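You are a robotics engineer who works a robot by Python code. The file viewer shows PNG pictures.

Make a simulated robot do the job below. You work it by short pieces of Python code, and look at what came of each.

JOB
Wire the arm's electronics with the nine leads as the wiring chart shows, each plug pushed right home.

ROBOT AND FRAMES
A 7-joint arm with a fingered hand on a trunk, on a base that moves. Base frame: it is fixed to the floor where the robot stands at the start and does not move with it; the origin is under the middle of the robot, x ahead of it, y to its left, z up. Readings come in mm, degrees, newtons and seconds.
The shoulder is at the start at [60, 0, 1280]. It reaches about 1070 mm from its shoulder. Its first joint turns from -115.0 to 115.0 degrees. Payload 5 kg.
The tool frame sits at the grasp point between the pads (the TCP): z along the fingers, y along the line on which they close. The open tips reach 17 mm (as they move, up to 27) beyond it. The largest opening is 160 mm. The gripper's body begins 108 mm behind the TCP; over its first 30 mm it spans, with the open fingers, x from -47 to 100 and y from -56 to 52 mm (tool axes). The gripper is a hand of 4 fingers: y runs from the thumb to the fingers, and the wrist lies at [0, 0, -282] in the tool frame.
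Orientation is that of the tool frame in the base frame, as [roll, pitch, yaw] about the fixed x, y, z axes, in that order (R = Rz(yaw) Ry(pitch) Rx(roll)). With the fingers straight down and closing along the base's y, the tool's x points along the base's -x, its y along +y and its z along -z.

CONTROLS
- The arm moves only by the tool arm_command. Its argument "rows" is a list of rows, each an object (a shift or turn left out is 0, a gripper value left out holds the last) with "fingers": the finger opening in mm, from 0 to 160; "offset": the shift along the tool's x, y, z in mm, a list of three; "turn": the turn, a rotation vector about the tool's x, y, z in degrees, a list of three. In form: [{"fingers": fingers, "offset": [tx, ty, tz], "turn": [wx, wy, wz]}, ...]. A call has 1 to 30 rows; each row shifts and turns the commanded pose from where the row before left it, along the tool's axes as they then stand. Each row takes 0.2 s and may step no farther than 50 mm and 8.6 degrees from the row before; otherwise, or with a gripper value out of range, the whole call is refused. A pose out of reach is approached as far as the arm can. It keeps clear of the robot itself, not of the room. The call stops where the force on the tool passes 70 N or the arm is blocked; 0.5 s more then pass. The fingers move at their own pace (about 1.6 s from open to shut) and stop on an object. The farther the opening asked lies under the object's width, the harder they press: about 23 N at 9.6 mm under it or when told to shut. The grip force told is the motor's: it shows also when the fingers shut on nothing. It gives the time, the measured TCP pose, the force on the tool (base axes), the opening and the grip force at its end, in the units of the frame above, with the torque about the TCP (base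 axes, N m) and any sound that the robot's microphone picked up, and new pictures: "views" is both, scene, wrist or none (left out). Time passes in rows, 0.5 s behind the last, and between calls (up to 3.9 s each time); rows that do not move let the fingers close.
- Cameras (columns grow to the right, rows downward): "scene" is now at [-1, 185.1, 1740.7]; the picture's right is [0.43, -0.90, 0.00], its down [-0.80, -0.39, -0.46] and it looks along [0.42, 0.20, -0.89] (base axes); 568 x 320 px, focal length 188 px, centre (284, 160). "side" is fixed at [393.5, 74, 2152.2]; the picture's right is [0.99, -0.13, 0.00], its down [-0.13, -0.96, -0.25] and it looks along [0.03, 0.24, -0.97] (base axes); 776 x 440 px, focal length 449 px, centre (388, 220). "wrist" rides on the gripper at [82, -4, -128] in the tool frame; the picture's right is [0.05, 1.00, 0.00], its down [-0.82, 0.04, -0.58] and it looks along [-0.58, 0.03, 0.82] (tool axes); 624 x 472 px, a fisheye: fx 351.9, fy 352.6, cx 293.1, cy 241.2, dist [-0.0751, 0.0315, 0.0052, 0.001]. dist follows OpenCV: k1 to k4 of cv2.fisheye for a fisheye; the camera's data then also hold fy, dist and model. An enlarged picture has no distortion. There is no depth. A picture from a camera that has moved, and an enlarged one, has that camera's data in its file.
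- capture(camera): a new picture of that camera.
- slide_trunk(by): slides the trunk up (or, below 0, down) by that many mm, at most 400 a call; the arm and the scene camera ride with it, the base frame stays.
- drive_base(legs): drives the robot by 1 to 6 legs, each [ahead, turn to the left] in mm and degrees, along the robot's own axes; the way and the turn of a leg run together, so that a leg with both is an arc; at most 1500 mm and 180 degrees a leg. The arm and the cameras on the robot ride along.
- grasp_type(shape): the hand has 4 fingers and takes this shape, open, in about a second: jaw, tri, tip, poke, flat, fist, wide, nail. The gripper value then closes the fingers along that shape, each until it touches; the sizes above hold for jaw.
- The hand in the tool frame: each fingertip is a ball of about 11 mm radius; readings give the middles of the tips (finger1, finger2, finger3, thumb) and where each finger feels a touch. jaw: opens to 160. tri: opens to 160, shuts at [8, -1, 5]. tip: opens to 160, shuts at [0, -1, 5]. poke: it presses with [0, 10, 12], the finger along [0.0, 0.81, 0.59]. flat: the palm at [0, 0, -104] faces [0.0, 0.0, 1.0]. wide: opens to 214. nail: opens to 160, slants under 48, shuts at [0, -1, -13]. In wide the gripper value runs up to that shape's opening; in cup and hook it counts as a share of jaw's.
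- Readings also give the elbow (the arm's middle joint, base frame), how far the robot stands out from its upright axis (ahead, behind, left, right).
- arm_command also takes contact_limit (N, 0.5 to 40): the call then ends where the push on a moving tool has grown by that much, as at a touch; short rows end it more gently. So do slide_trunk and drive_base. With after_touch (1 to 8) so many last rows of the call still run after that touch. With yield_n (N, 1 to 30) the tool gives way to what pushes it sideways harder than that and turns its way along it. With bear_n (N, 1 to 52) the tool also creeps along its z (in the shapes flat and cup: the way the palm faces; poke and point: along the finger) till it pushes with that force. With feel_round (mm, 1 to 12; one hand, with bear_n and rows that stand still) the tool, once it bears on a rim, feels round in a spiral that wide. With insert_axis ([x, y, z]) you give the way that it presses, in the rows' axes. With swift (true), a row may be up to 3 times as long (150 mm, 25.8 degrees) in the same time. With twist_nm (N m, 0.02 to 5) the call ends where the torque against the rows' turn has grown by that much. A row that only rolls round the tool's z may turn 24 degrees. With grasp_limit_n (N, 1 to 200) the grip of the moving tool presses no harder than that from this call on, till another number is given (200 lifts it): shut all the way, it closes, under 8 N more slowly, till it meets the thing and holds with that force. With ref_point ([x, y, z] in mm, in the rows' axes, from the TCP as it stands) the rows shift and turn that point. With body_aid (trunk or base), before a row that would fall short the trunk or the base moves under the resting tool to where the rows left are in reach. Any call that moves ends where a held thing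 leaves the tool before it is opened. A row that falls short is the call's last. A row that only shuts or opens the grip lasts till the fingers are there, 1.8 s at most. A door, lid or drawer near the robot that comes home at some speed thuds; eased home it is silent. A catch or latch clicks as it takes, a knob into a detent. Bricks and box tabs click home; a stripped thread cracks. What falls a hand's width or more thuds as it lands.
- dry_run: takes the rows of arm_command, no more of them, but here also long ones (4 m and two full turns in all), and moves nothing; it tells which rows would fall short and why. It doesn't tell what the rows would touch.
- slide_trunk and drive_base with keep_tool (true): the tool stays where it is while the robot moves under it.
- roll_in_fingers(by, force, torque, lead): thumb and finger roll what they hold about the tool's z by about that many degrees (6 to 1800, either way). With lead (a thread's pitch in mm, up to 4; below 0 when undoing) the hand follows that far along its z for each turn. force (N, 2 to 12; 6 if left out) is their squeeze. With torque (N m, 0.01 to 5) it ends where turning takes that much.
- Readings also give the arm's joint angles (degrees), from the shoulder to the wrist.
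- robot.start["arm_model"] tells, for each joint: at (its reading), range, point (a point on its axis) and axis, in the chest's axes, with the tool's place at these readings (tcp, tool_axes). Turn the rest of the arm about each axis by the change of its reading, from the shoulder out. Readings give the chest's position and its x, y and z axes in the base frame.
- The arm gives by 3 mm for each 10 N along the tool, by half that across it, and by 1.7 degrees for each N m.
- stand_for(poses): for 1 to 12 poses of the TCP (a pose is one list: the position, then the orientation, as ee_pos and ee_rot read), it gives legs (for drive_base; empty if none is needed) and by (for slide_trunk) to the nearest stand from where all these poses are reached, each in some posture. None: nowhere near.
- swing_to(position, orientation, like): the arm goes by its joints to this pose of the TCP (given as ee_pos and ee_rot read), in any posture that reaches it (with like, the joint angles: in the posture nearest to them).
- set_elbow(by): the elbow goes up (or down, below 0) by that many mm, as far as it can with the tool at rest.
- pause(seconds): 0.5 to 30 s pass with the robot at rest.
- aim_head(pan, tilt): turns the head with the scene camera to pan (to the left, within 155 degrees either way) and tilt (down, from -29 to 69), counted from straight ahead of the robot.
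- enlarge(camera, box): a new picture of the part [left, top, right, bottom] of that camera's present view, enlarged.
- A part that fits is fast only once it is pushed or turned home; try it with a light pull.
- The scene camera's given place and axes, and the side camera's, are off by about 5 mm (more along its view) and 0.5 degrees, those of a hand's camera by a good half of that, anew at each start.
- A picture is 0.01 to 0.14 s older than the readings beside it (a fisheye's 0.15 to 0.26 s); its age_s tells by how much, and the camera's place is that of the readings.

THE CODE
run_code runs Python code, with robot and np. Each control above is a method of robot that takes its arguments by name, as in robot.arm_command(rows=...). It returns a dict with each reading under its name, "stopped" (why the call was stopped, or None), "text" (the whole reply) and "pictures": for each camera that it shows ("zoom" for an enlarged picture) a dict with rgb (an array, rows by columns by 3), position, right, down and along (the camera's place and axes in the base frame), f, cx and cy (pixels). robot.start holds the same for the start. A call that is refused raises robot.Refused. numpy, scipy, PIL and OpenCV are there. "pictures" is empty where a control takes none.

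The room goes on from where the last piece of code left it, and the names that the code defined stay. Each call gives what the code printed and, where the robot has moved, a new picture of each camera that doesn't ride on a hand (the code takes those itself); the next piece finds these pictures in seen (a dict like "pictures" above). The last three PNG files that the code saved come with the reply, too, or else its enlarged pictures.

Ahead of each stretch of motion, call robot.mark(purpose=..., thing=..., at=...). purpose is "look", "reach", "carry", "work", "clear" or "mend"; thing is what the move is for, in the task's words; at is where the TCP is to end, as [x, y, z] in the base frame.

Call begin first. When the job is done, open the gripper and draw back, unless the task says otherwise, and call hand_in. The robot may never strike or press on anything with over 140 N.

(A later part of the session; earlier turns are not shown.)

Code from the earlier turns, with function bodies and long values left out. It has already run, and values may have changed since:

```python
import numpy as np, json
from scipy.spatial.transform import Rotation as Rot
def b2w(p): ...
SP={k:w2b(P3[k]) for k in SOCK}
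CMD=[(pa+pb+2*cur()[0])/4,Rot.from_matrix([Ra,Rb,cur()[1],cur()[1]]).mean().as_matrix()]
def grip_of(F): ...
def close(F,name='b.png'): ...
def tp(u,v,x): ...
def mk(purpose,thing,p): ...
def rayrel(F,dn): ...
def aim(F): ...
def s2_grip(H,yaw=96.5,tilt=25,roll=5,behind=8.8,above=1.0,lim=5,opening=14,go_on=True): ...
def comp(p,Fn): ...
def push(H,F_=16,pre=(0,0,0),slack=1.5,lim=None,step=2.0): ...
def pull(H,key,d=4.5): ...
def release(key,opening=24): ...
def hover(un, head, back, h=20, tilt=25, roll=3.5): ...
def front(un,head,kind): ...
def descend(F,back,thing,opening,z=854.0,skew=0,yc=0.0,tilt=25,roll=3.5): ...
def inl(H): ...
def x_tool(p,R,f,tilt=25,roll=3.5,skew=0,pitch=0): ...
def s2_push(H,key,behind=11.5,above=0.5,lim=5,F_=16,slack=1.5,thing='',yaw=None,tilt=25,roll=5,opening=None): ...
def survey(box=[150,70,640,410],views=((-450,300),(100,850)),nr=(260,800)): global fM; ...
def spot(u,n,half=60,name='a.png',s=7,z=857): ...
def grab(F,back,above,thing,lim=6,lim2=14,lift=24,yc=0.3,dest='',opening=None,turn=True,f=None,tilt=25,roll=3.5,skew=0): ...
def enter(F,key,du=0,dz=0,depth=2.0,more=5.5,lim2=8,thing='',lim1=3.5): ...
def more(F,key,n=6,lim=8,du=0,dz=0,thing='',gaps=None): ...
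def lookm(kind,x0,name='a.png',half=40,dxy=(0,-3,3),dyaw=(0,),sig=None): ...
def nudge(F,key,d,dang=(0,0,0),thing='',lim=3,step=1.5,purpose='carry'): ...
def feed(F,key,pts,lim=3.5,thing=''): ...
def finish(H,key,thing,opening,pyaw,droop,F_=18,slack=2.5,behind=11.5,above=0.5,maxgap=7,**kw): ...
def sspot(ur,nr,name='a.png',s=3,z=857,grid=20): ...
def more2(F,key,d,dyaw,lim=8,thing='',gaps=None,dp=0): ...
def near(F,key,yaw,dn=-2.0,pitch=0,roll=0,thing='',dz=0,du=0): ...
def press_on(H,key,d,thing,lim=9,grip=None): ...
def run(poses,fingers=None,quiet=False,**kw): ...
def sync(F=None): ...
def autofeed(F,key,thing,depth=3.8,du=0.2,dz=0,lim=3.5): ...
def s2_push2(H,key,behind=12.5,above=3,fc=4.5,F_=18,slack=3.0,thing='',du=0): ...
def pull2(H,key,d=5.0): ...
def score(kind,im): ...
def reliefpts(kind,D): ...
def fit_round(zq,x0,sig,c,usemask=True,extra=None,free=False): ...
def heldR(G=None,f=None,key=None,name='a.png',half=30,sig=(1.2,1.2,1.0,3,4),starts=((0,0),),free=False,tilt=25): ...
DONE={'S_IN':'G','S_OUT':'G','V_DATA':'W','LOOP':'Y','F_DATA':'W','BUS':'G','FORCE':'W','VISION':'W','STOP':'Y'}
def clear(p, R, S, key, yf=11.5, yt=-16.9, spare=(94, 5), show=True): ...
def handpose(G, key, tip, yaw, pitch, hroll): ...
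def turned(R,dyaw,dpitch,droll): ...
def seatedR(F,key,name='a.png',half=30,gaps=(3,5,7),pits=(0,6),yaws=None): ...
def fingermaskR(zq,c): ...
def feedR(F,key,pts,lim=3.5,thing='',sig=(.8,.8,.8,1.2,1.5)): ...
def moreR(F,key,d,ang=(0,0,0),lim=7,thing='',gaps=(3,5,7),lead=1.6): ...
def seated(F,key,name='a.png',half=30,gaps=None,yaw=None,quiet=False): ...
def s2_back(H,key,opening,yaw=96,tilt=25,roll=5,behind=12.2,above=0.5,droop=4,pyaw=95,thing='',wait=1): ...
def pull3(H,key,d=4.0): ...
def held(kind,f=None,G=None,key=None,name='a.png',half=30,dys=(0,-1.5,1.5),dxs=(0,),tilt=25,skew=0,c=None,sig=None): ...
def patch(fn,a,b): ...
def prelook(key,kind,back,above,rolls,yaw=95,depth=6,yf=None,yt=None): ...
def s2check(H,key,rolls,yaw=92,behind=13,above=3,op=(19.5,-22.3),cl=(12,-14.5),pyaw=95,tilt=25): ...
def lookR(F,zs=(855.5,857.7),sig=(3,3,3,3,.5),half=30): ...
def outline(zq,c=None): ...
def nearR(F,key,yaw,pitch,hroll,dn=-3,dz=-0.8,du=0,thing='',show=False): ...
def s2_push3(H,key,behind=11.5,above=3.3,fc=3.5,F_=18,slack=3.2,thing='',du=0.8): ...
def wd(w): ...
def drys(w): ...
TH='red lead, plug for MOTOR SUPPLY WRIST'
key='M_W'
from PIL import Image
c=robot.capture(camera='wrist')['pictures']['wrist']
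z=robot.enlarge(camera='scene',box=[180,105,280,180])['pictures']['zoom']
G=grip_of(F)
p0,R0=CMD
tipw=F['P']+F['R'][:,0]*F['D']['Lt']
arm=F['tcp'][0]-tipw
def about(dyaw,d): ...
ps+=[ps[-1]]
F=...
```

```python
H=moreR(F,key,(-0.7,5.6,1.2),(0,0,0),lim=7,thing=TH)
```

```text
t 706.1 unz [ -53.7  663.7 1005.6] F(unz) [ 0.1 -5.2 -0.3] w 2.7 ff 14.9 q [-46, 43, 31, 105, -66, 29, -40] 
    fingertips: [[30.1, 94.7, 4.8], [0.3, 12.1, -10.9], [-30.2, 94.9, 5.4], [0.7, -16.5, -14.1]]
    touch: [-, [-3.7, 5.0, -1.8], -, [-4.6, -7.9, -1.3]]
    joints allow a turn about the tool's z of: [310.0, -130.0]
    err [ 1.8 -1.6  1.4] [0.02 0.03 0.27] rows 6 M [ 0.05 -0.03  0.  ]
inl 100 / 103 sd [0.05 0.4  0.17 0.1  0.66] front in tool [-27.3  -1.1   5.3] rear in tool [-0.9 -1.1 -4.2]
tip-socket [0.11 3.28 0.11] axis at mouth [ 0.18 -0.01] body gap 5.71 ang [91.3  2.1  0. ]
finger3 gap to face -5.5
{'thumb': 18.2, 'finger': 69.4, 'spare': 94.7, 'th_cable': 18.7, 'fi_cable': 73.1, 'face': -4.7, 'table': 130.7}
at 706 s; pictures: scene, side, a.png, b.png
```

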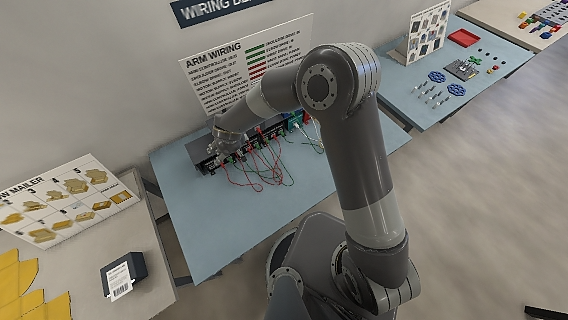

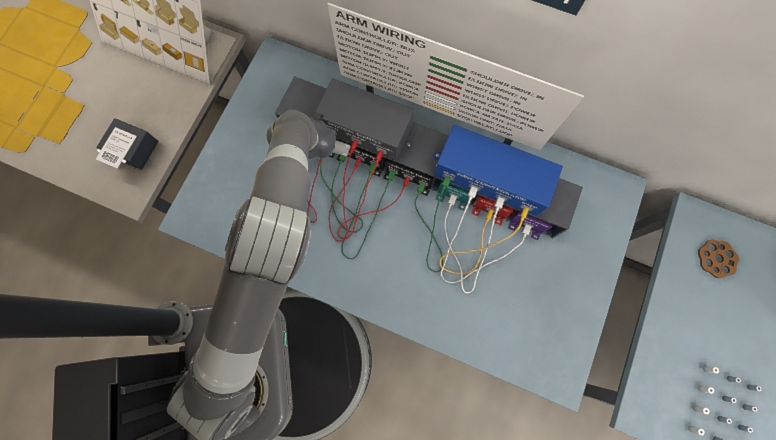

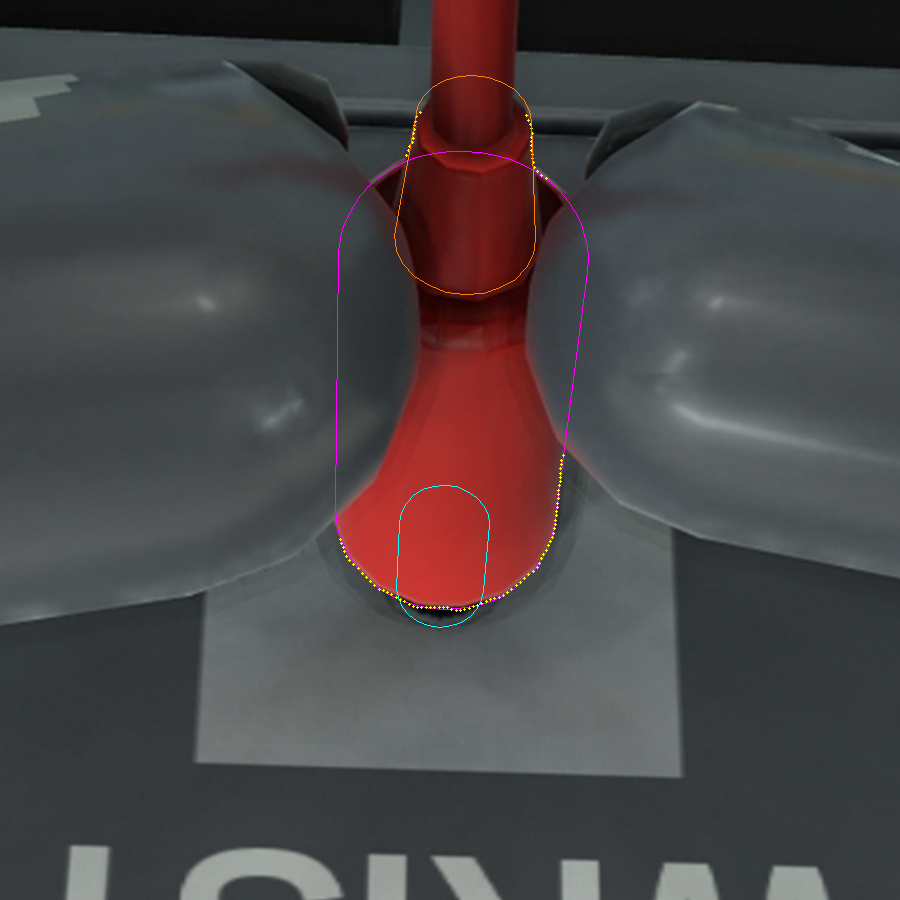

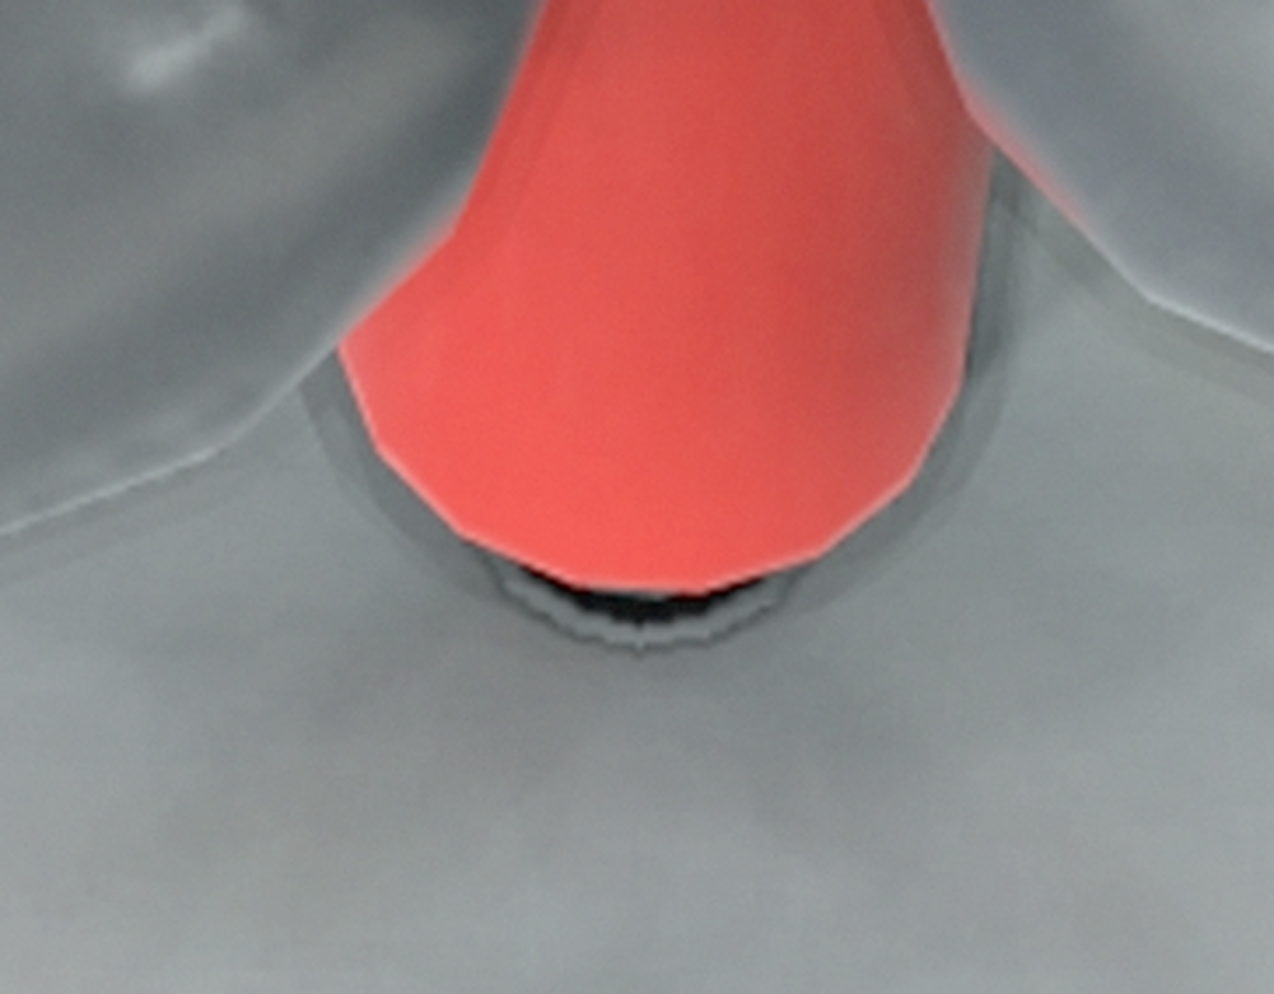

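```python
H=moreR(H,key,(-0.7,3.8,0.5),(0,0,0),lim=8,thing=TH)
```

```text
t 707.1 unz [ -56.2  666.9 1004.1] F(unz) [-0.5 -6.9  0. ] w 2.7 ff 15.4 q [-46, 43, 31, 104, -66, 30, -41] 
    fingertips: [[30.1, 94.7, 4.8], [-0.6, 11.4, -10.9], [-30.2, 94.9, 5.4], [-0.2, -17.0, -13.3]]
    touch: [-, [-1.9, 4.1, -2.2], -, [-3.2, -7.7, -1.6]]
    joints allow a turn about the tool's z of: [310.0, -130.0]
    err [ 0.1 -2.3 -0.6] [-0.18  0.03  0.07] rows 4 M [ 0.01  0.02 -0.03]
inl 99 / 103 sd [0.05 0.37 0.16 0.1  0.51] front in tool [-24.7  -1.7   3.1] rear in tool [ 1.8 -1.2 -6.1]
tip-socket [0.07 3.94 0.13] axis at mouth [ 0.08 -0.02] body gap 5.05 ang [90.2  2.2  0. ]
finger3 gap to face -9.8
{'thumb': 17.0, 'finger': 70.0, 'spare': 92.7, 'th_cable': 19.0, 'fi_cable': 74.2, 'face': -9.0, 'table': 129.7}
at 707 s; pictures: scene, side, a.png, b.png
```

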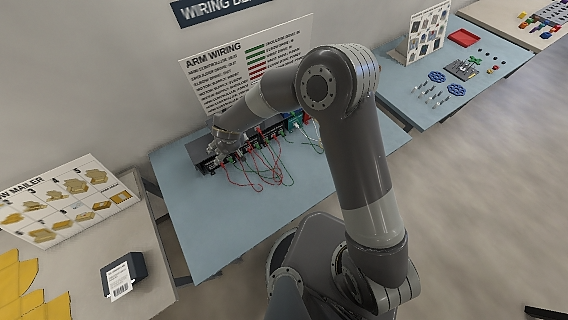

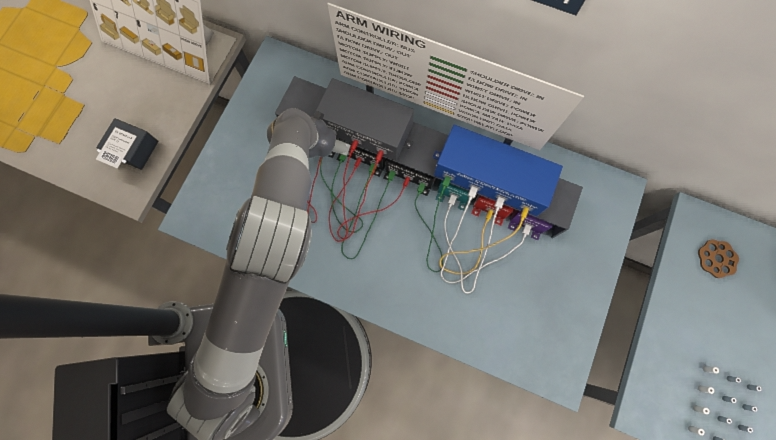

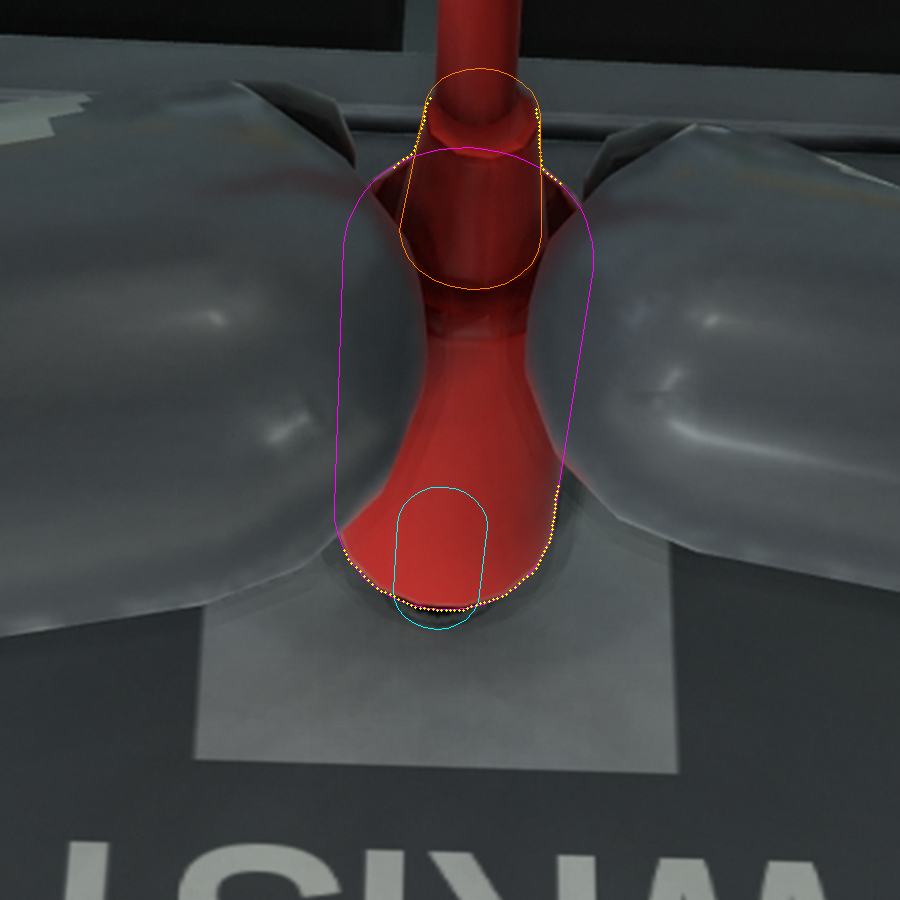

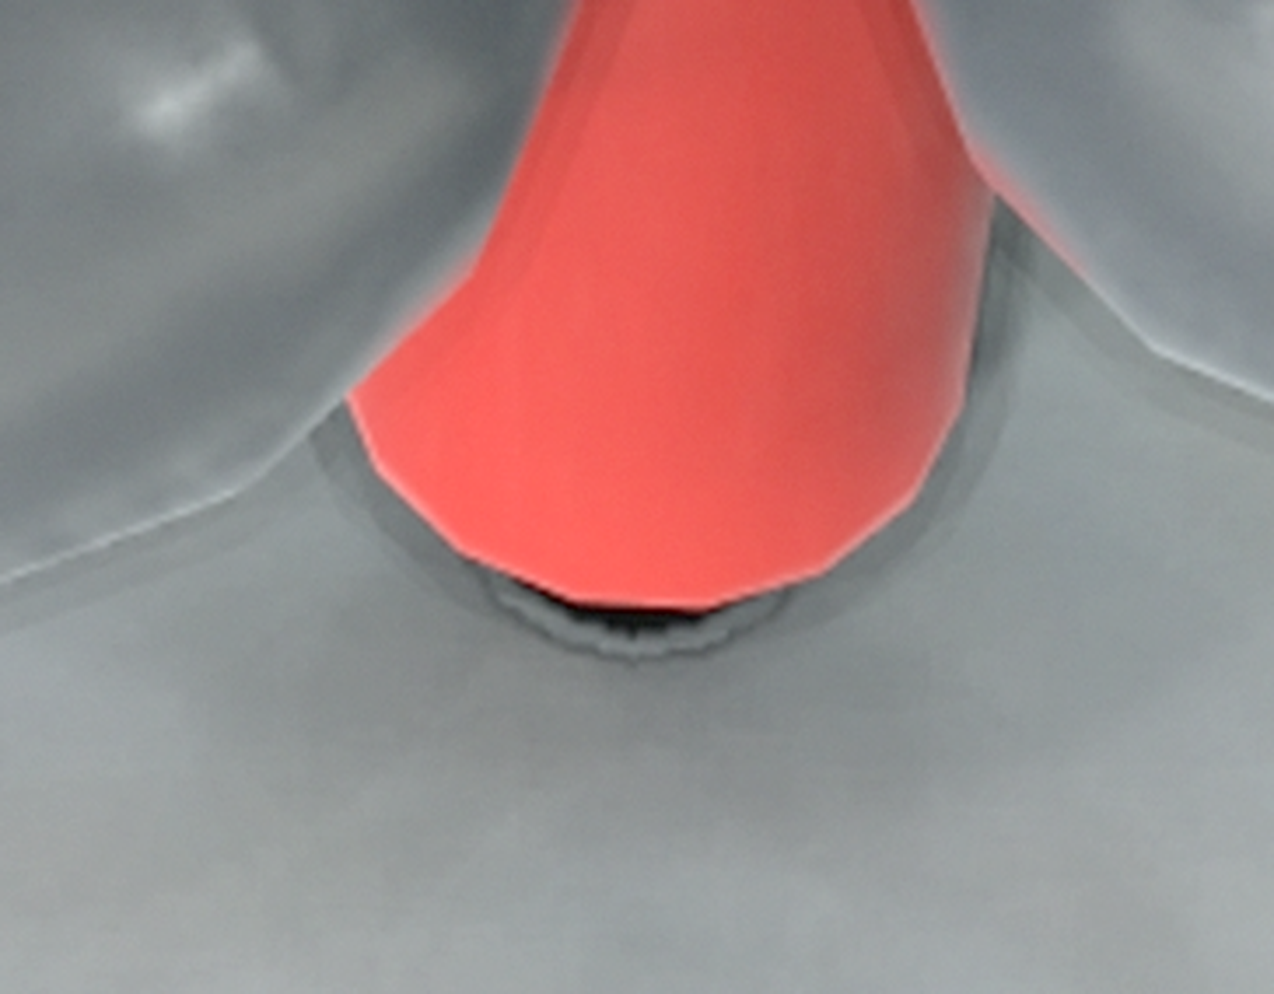

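```python
H=moreR(H,key,(-0.5,3.4,1.3),(0,0,0),lim=8,thing=TH)
```

```text
t 708.3 unz [ -56.2  673.1 1006.8] F(unz) [ 3.1 -3.4  0.4] w 2.0 ff 15.3 q [-46, 44, 31, 103, -66, 30, -42] 
    fingertips: [[30.1, 94.7, 4.8], [-0.6, 11.4, -10.9], [-30.2, 94.9, 5.4], [-0.2, -17.0, -13.3]]
    touch: [-, [2.5, 3.5, -1.8], -, [0.6, -9.8, -0.3]]
    joints allow a turn about the tool's z of: [310.0, -130.0]
    err [0.6 0.5 0.8] [-0.08  0.03  0.07] rows 4 M [-0.01  0.02 -0.05]
inl 104 / 114 sd [0.07 0.34 0.15 0.14 0.51] front in tool [-19.6  -1.7   3.1] rear in tool [ 7.2 -1.6 -5.1]
tip-socket [0.04 4.3  0.35] axis at mouth [0.11 0.01] body gap 4.67 ang [90.9  4.6  0. ]
finger3 gap to face -14.9
{'thumb': 16.5, 'finger': 69.9, 'spare': 93.0, 'th_cable': 20.1, 'fi_cable': 74.2, 'face': -14.1, 'table': 131.5}
at 708 s; pictures: scene, side, a.png, b.png
```

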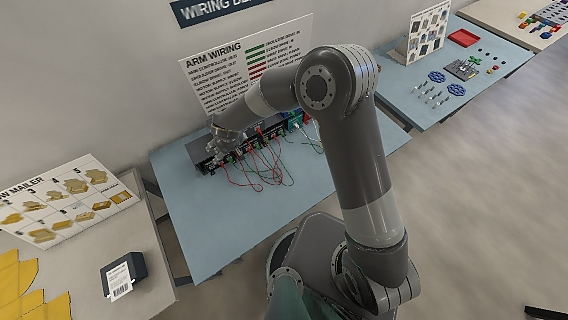

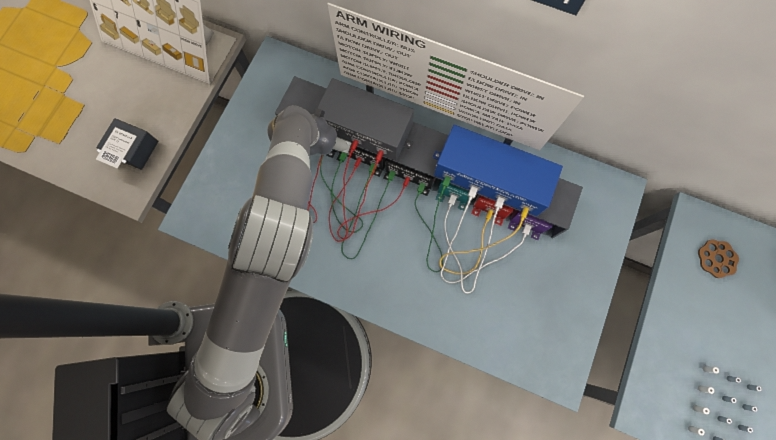

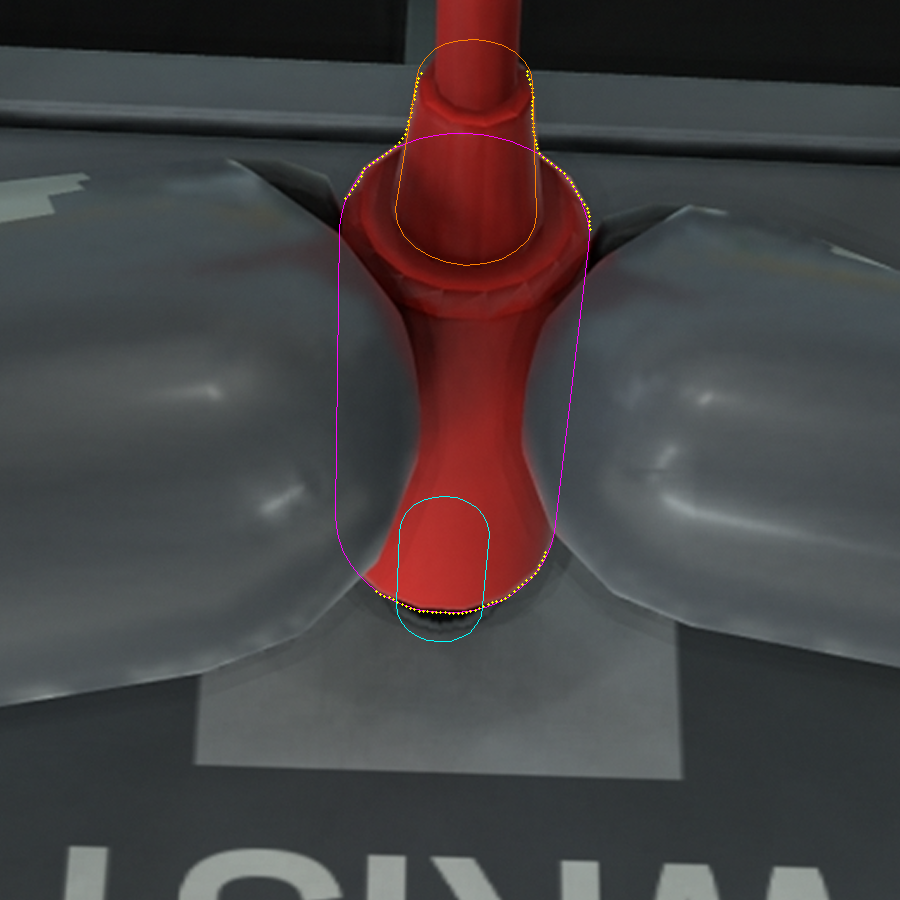

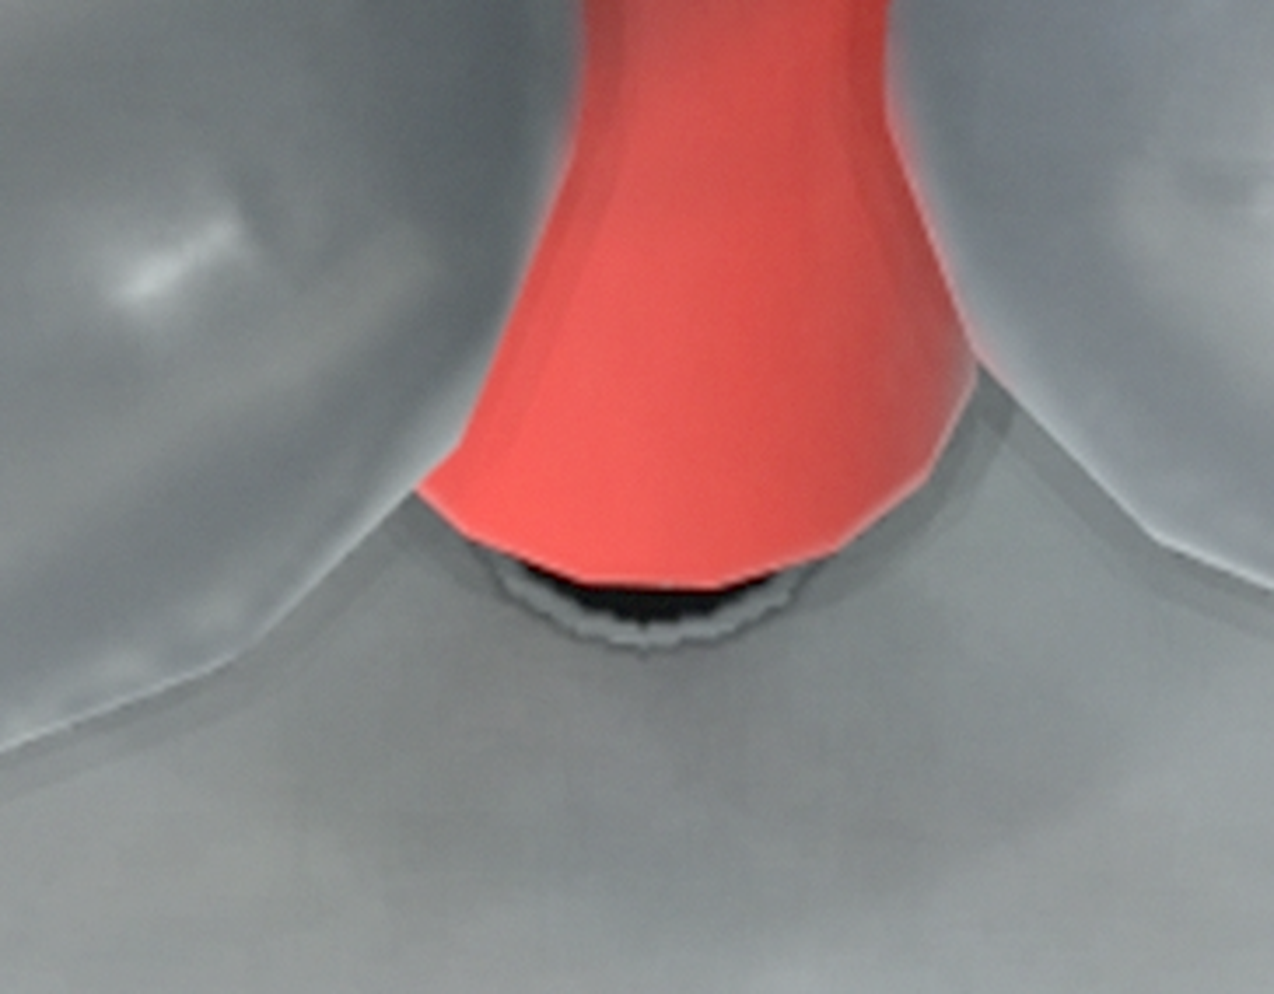

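```python
H=s2_back(H,key,13,yaw=91,roll=1,pyaw=91,droop=3,behind=12,above=4.7,thing=TH,wait=2)
```

```text
back by [  0.2 -15.2  -4.6]
t 711.0 unz [ -57.   657.4 1002.9] F(unz) [-0.3  0.1  0.5] w 12.3 ff 0.1 q [-50, 40, 25, 109, -72, 22, -28] 
    mean force: [0.33, -0.12, 0.04]
    fingertips: [[30.4, 125.1, -15.1], [0.4, 16.7, -10.5], [-29.3, 125.1, -15.4], [0.0, -18.5, -13.7]]
    joints allow a turn about the tool's z of: [320.0, -140.0]
    err [-0.4  1.2  1.5] [-0.2   0.09 -0.07] rows 8 M [-0.02 -0.   -0.01]
inl 168 / 176 sd [0.04 0.34 0.12 0.11 0.39] front in tool [-34.2  -2.6   7.3] rear in tool [-7.8 -2.2 -2.1]
tip-socket [0.18 4.03 0.46] axis at mouth [0.18 0.11] body gap 4.94 ang [90.  5.  0.]
finger3 gap to face 10.3
at 711 s; pictures: scene, side, a.png, b.png
```

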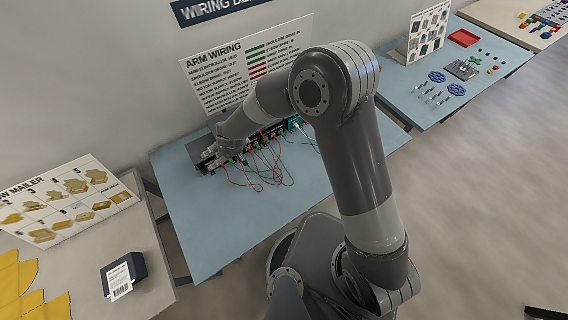

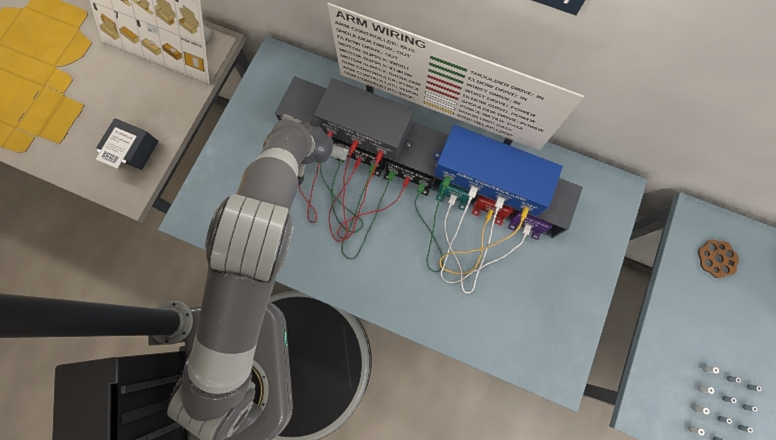

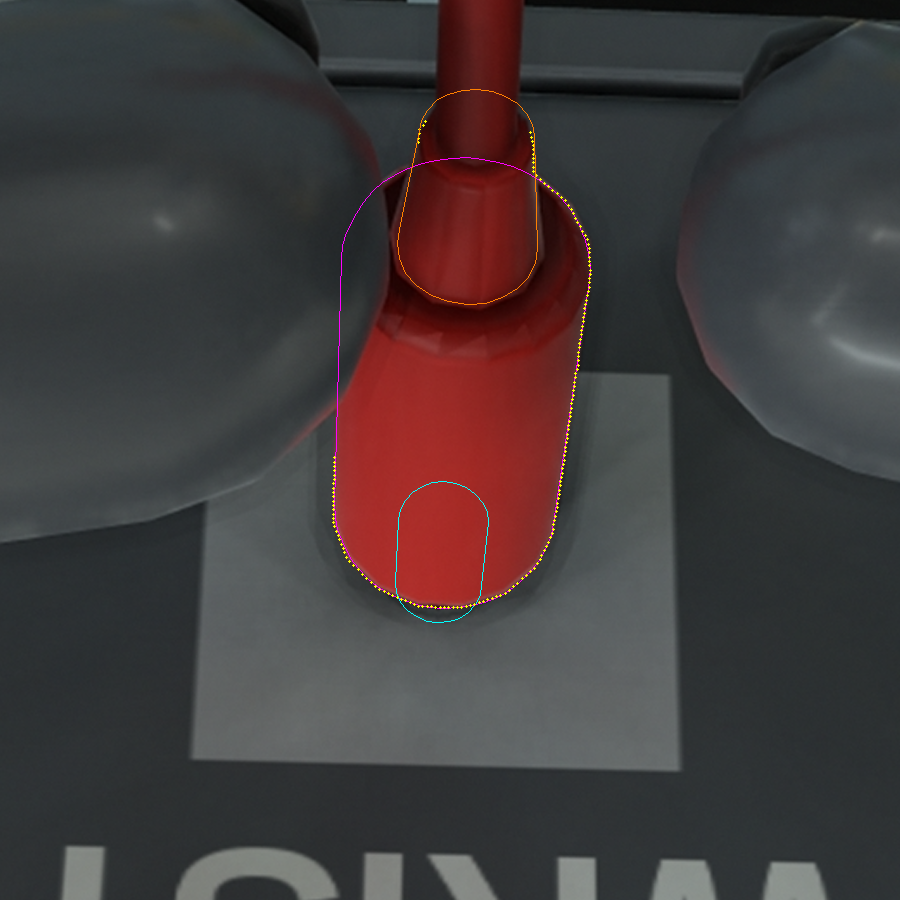

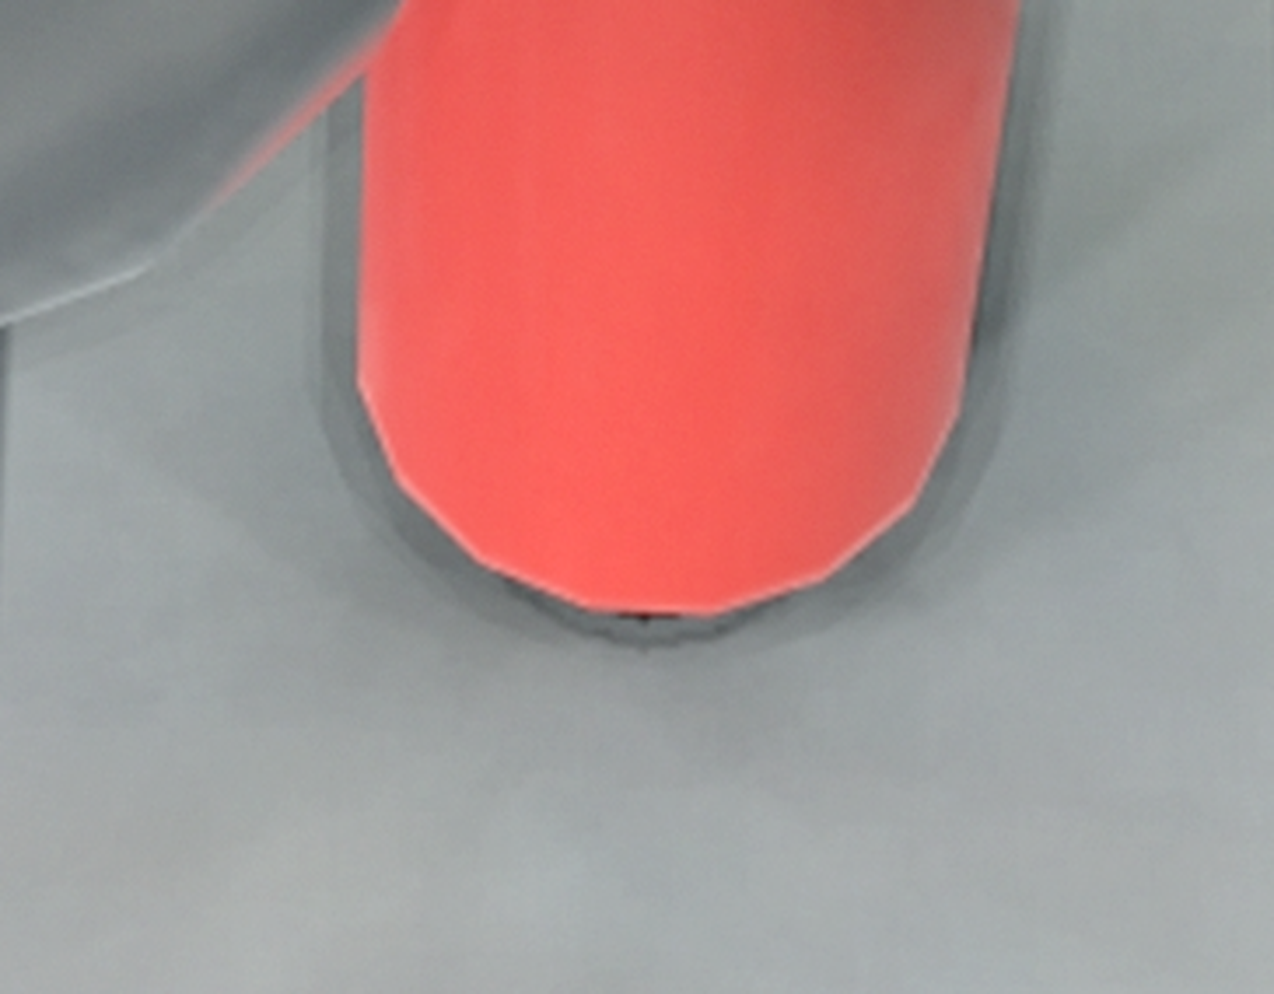

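```python
OPEN=13
H=s2_push3(H,key,thing=TH,du=0.4,F_=20,slack=4); print(H['snap'])
```

```text
shift [ 0.3  0.1 -4.1] straighten [0.6 0.  4. ] gap 4.9
closed 3.6 0.0 [[30.3, 123.7, -15.1], [0.2, 12.5, -10.6], [-29.4, 122.8, -14.1], [0.1, -14.9, -13.9]] [None, None, None, [-1.8, -4.1, -8.4]]
t 714.7 unz [ -54.3  665.4 1002.6] F(unz) [  1.8 -16.4   0. ] w 4.9 ff 0.1 q [-49, 41, 26, 107, -70, 24, -31] 
    fingertips: [[30.3, 123.7, -15.1], [0.2, 12.5, -10.6], [-29.4, 122.8, -14.1], [-0.5, -13.6, -15.1]]
    touch: [-, -, -, [-7.4, -5.7, -2.5]]
    joints allow a turn about the tool's z of: [320.0, -140.0]
    heard: snap
    err [ 0.4 -5.5  0.3] [-0.5   0.08 -0.17] rows 11 M [ 0.06 -0.04 -0.11]
inl 88 / 88 sd [0.05 0.66 0.14 0.83 4.65] front in tool [-31.9  -0.2   5.5] rear in tool [-6.2 -0.2 -5.6]
tip-socket [-0.11  9.12  0.23] axis at mouth [0.02 0.03] body gap -0.12 ang [90.8  1.2  0. ]
finger3 gap to face 1.2
True
at 715 s; pictures: scene, side, a.png, b.png
```

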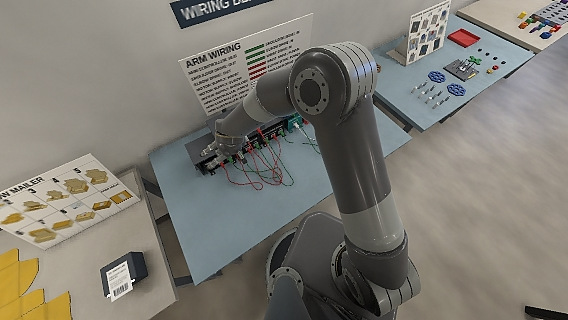

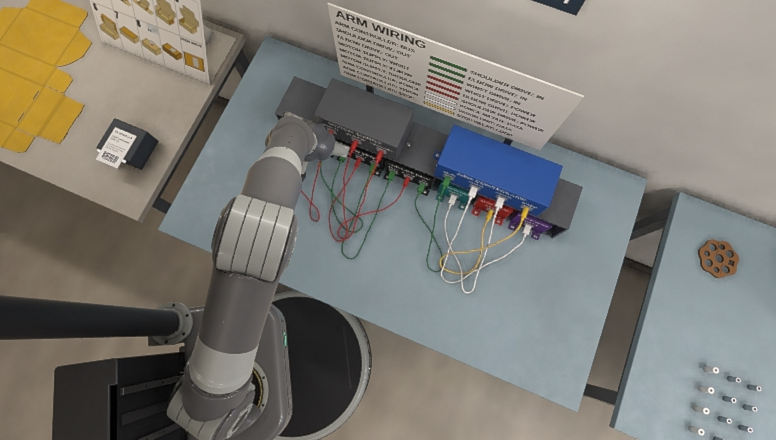

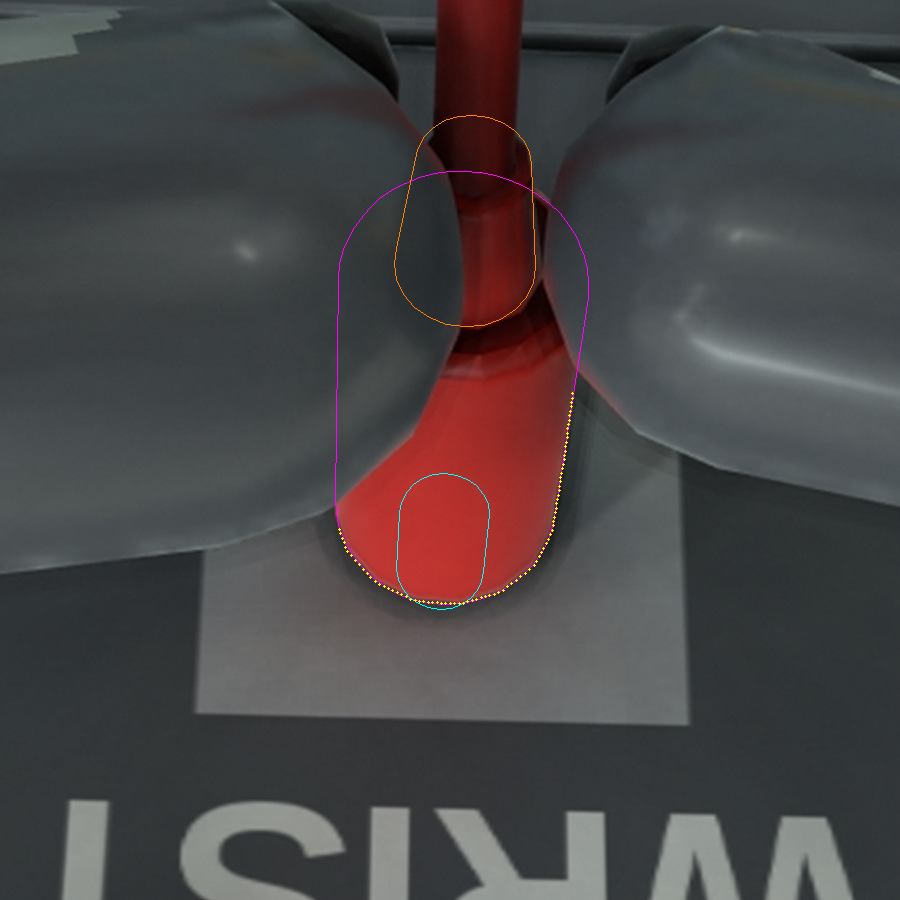

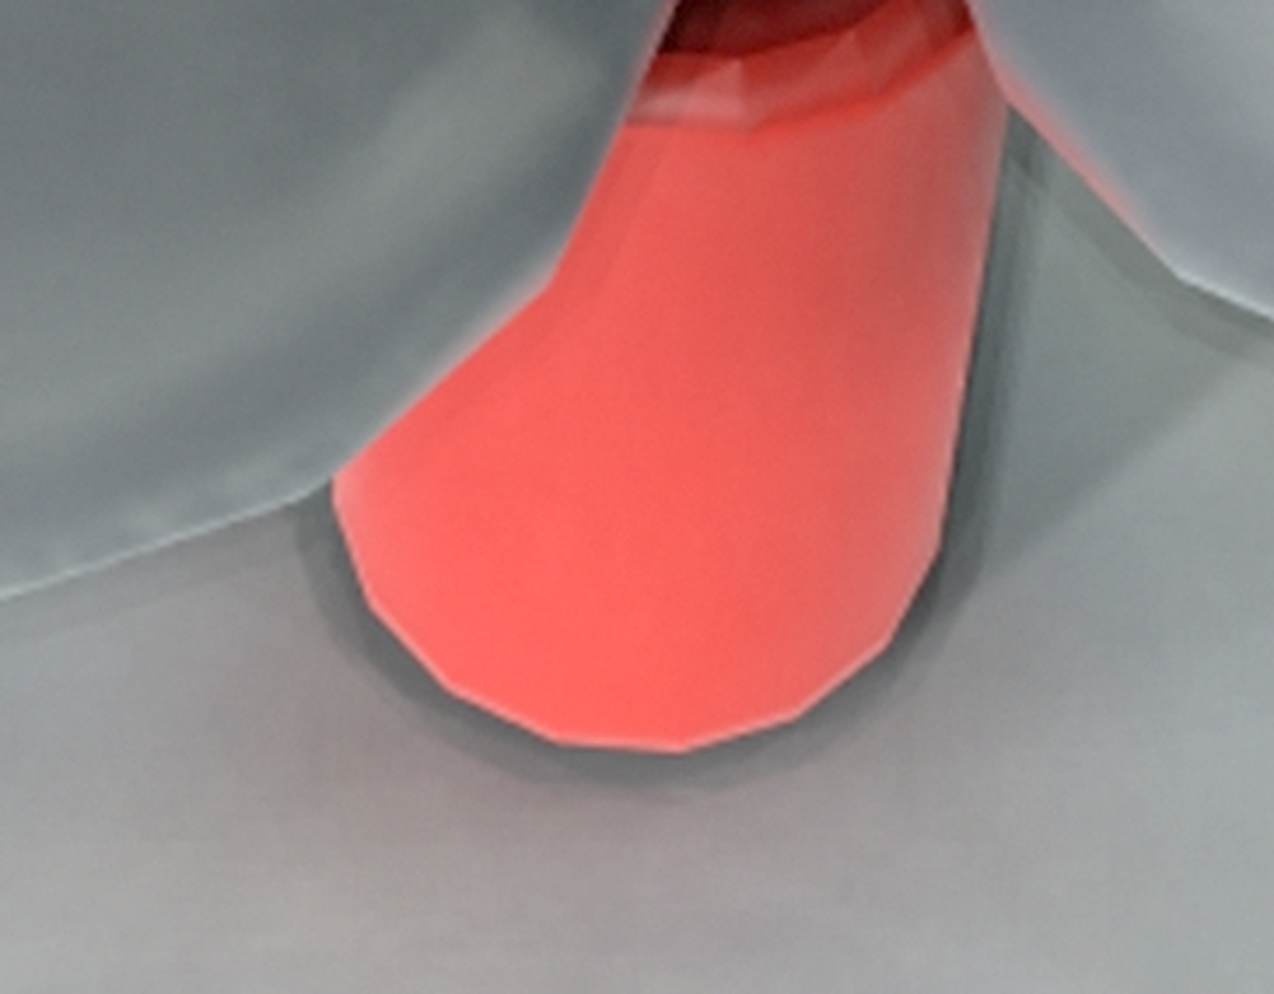

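```python
H=pull3(H,key,d=6.5)
```

```text
t 716.2 unz [ -57.6  659.3 1003. ] F(unz) [ 0.1  0.5 -0.8] w 0.3 ff 2.9 q [-50, 41, 26, 108, -71, 22, -29] 
    mean force: [0.87, 0.08, 0.65]
    fingertips: [[29.8, 108.9, -2.9], [-0.4, 8.7, -12.4], [-29.6, 112.1, -3.6], [0.5, -14.2, -13.6]]
    touch: [-, [-7.0, 2.1, -3.6], -, [-7.6, -4.7, -2.6]]
    joints allow a turn about the tool's z of: [320.0, -140.0]
    err [-2.5  0.1  0.7] [-0.2   0.09  0.13] rows 7 M [ 0.02 -0.01 -0.03]
inl 88 / 89 sd [0.06 0.62 0.14 1.08 4.38] front in tool [-35.2  -1.3   7.1] rear in tool [-9.4 -0.7 -3.9]
tip-socket [0.09 9.19 0.32] axis at mouth [0.04 0.05] body gap -0.19 ang [89.7  1.7  0. ]
finger3 gap to face 0.5
at 716 s; pictures: scene, side, a.png
```

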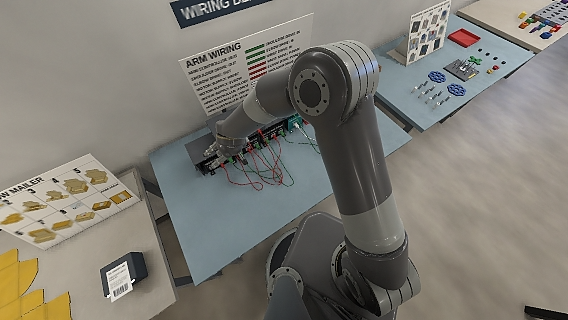

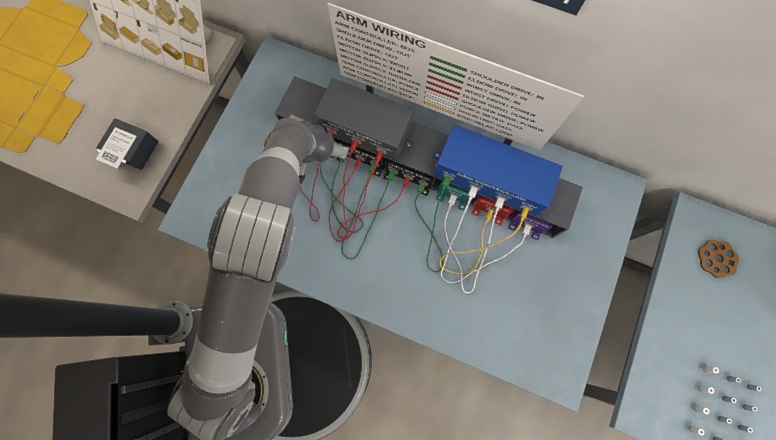

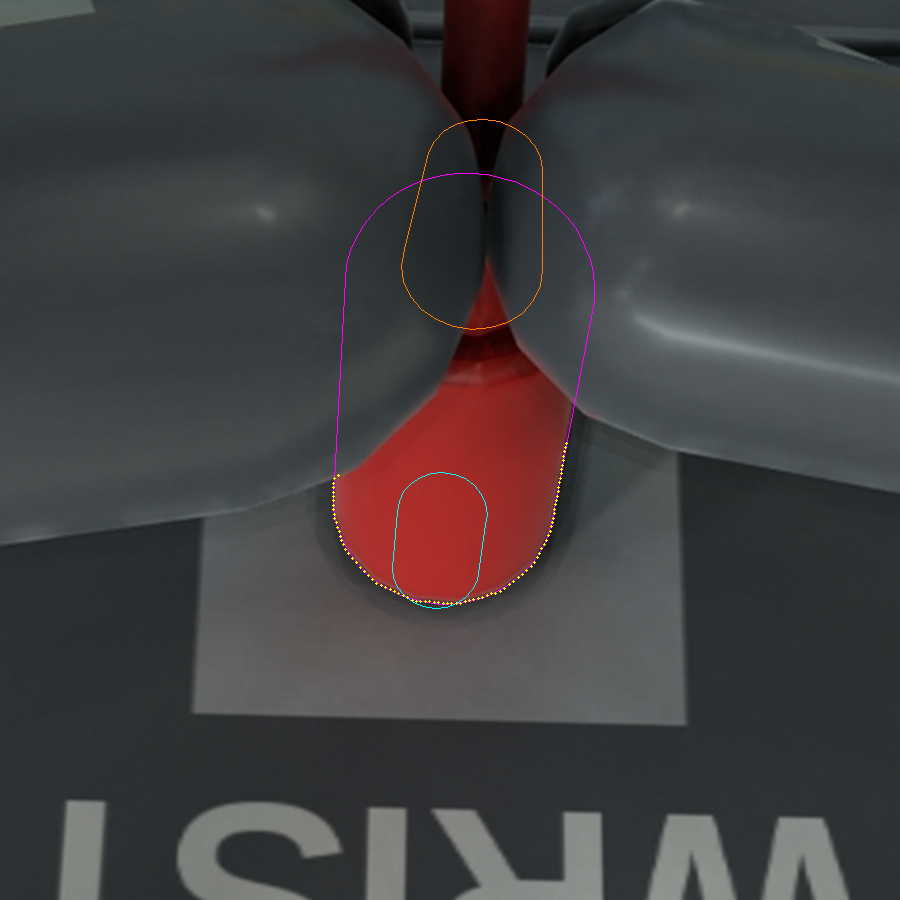

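```python
release('MOTOR SUPPLY WRIST',18); H=seated(H,key,gaps=(0.3,2.5),yaw=90); DONE['M_W']='R'
c=robot.capture(camera='wrist')['pictures']['wrist']; Image.fromarray(c['rgb']).resize((1248,944),Image.BICUBIC).save('b.png')
print(DONE); print({k:np.round(v,1) for k,v in SP.items()})
```

```text
inl 170 / 199 sd [0.04 0.3  0.13 0.11 0.33] front in tool [-40.3  -3.4  30.2] rear in tool [-14.3  -2.9  19.6]
tip-socket [0.13 8.74 0.57] axis at mouth [0.11 0.17] body gap 0.25 ang [89.9  2.6  0. ]
finger3 gap to face 20.1
{'S_IN': 'G', 'S_OUT': 'G', 'V_DATA': 'W', 'LOOP': 'Y', 'F_DATA': 'W', 'BUS': 'G', 'FORCE': 'W', 'VISION': 'W', 'STOP': 'Y', 'S_PWR': 'R', 'E_PWR': 'R', 'E_IN': 'G', 'W_PWR': 'R', 'W_IN': 'G', 'E_OUT': 'G', 'M_S': 'R', 'M_E': 'R', 'M_W': 'R'}
{'W_OUT': array([-182. ,  698.4,  886.6]), 'W_PWR': array([-134. ,  698.3,  886.6]), 'W_IN': array([-86.1, 698.2, 886.6]), 'E_OUT': array([-25.4, 698.2, 886.6]), 'E_PWR': array([ 22.5, 698.1, 886.6]), 'E_IN': array([ 70.4, 698.1, 886.6]), 'S_OUT': array([131.2, 698. , 886.6]), 'S_PWR': array([179.1, 698. , 886.6]), 'S_IN': array([227.1, 697.9, 886.6]), 'V_DATA': array([324.8, 697.8, 886.6]), 'LOOP': array([439.6, 697.7, 886.6]), 'F_DATA': array([554. , 697.6, 886.6]), 'M_W': array([ -54.2,  698.2, 1011.3]), 'M_E': array([  20.6,  698.1, 1011.3]), 'M_S': array([  95.4,  698.1, 1011.3]), 'BUS': array([ 290. ,  697.8, 1011.3]), 'FORCE': array([ 364.7,  697.8, 1011.3]), 'VISION': array([ 439.7,  697.7, 1011.3]), 'STOP': array([ 509.3,  697.6, 1011.3])}
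at 718 s; pictures: scene, side, a.png, b.png
```

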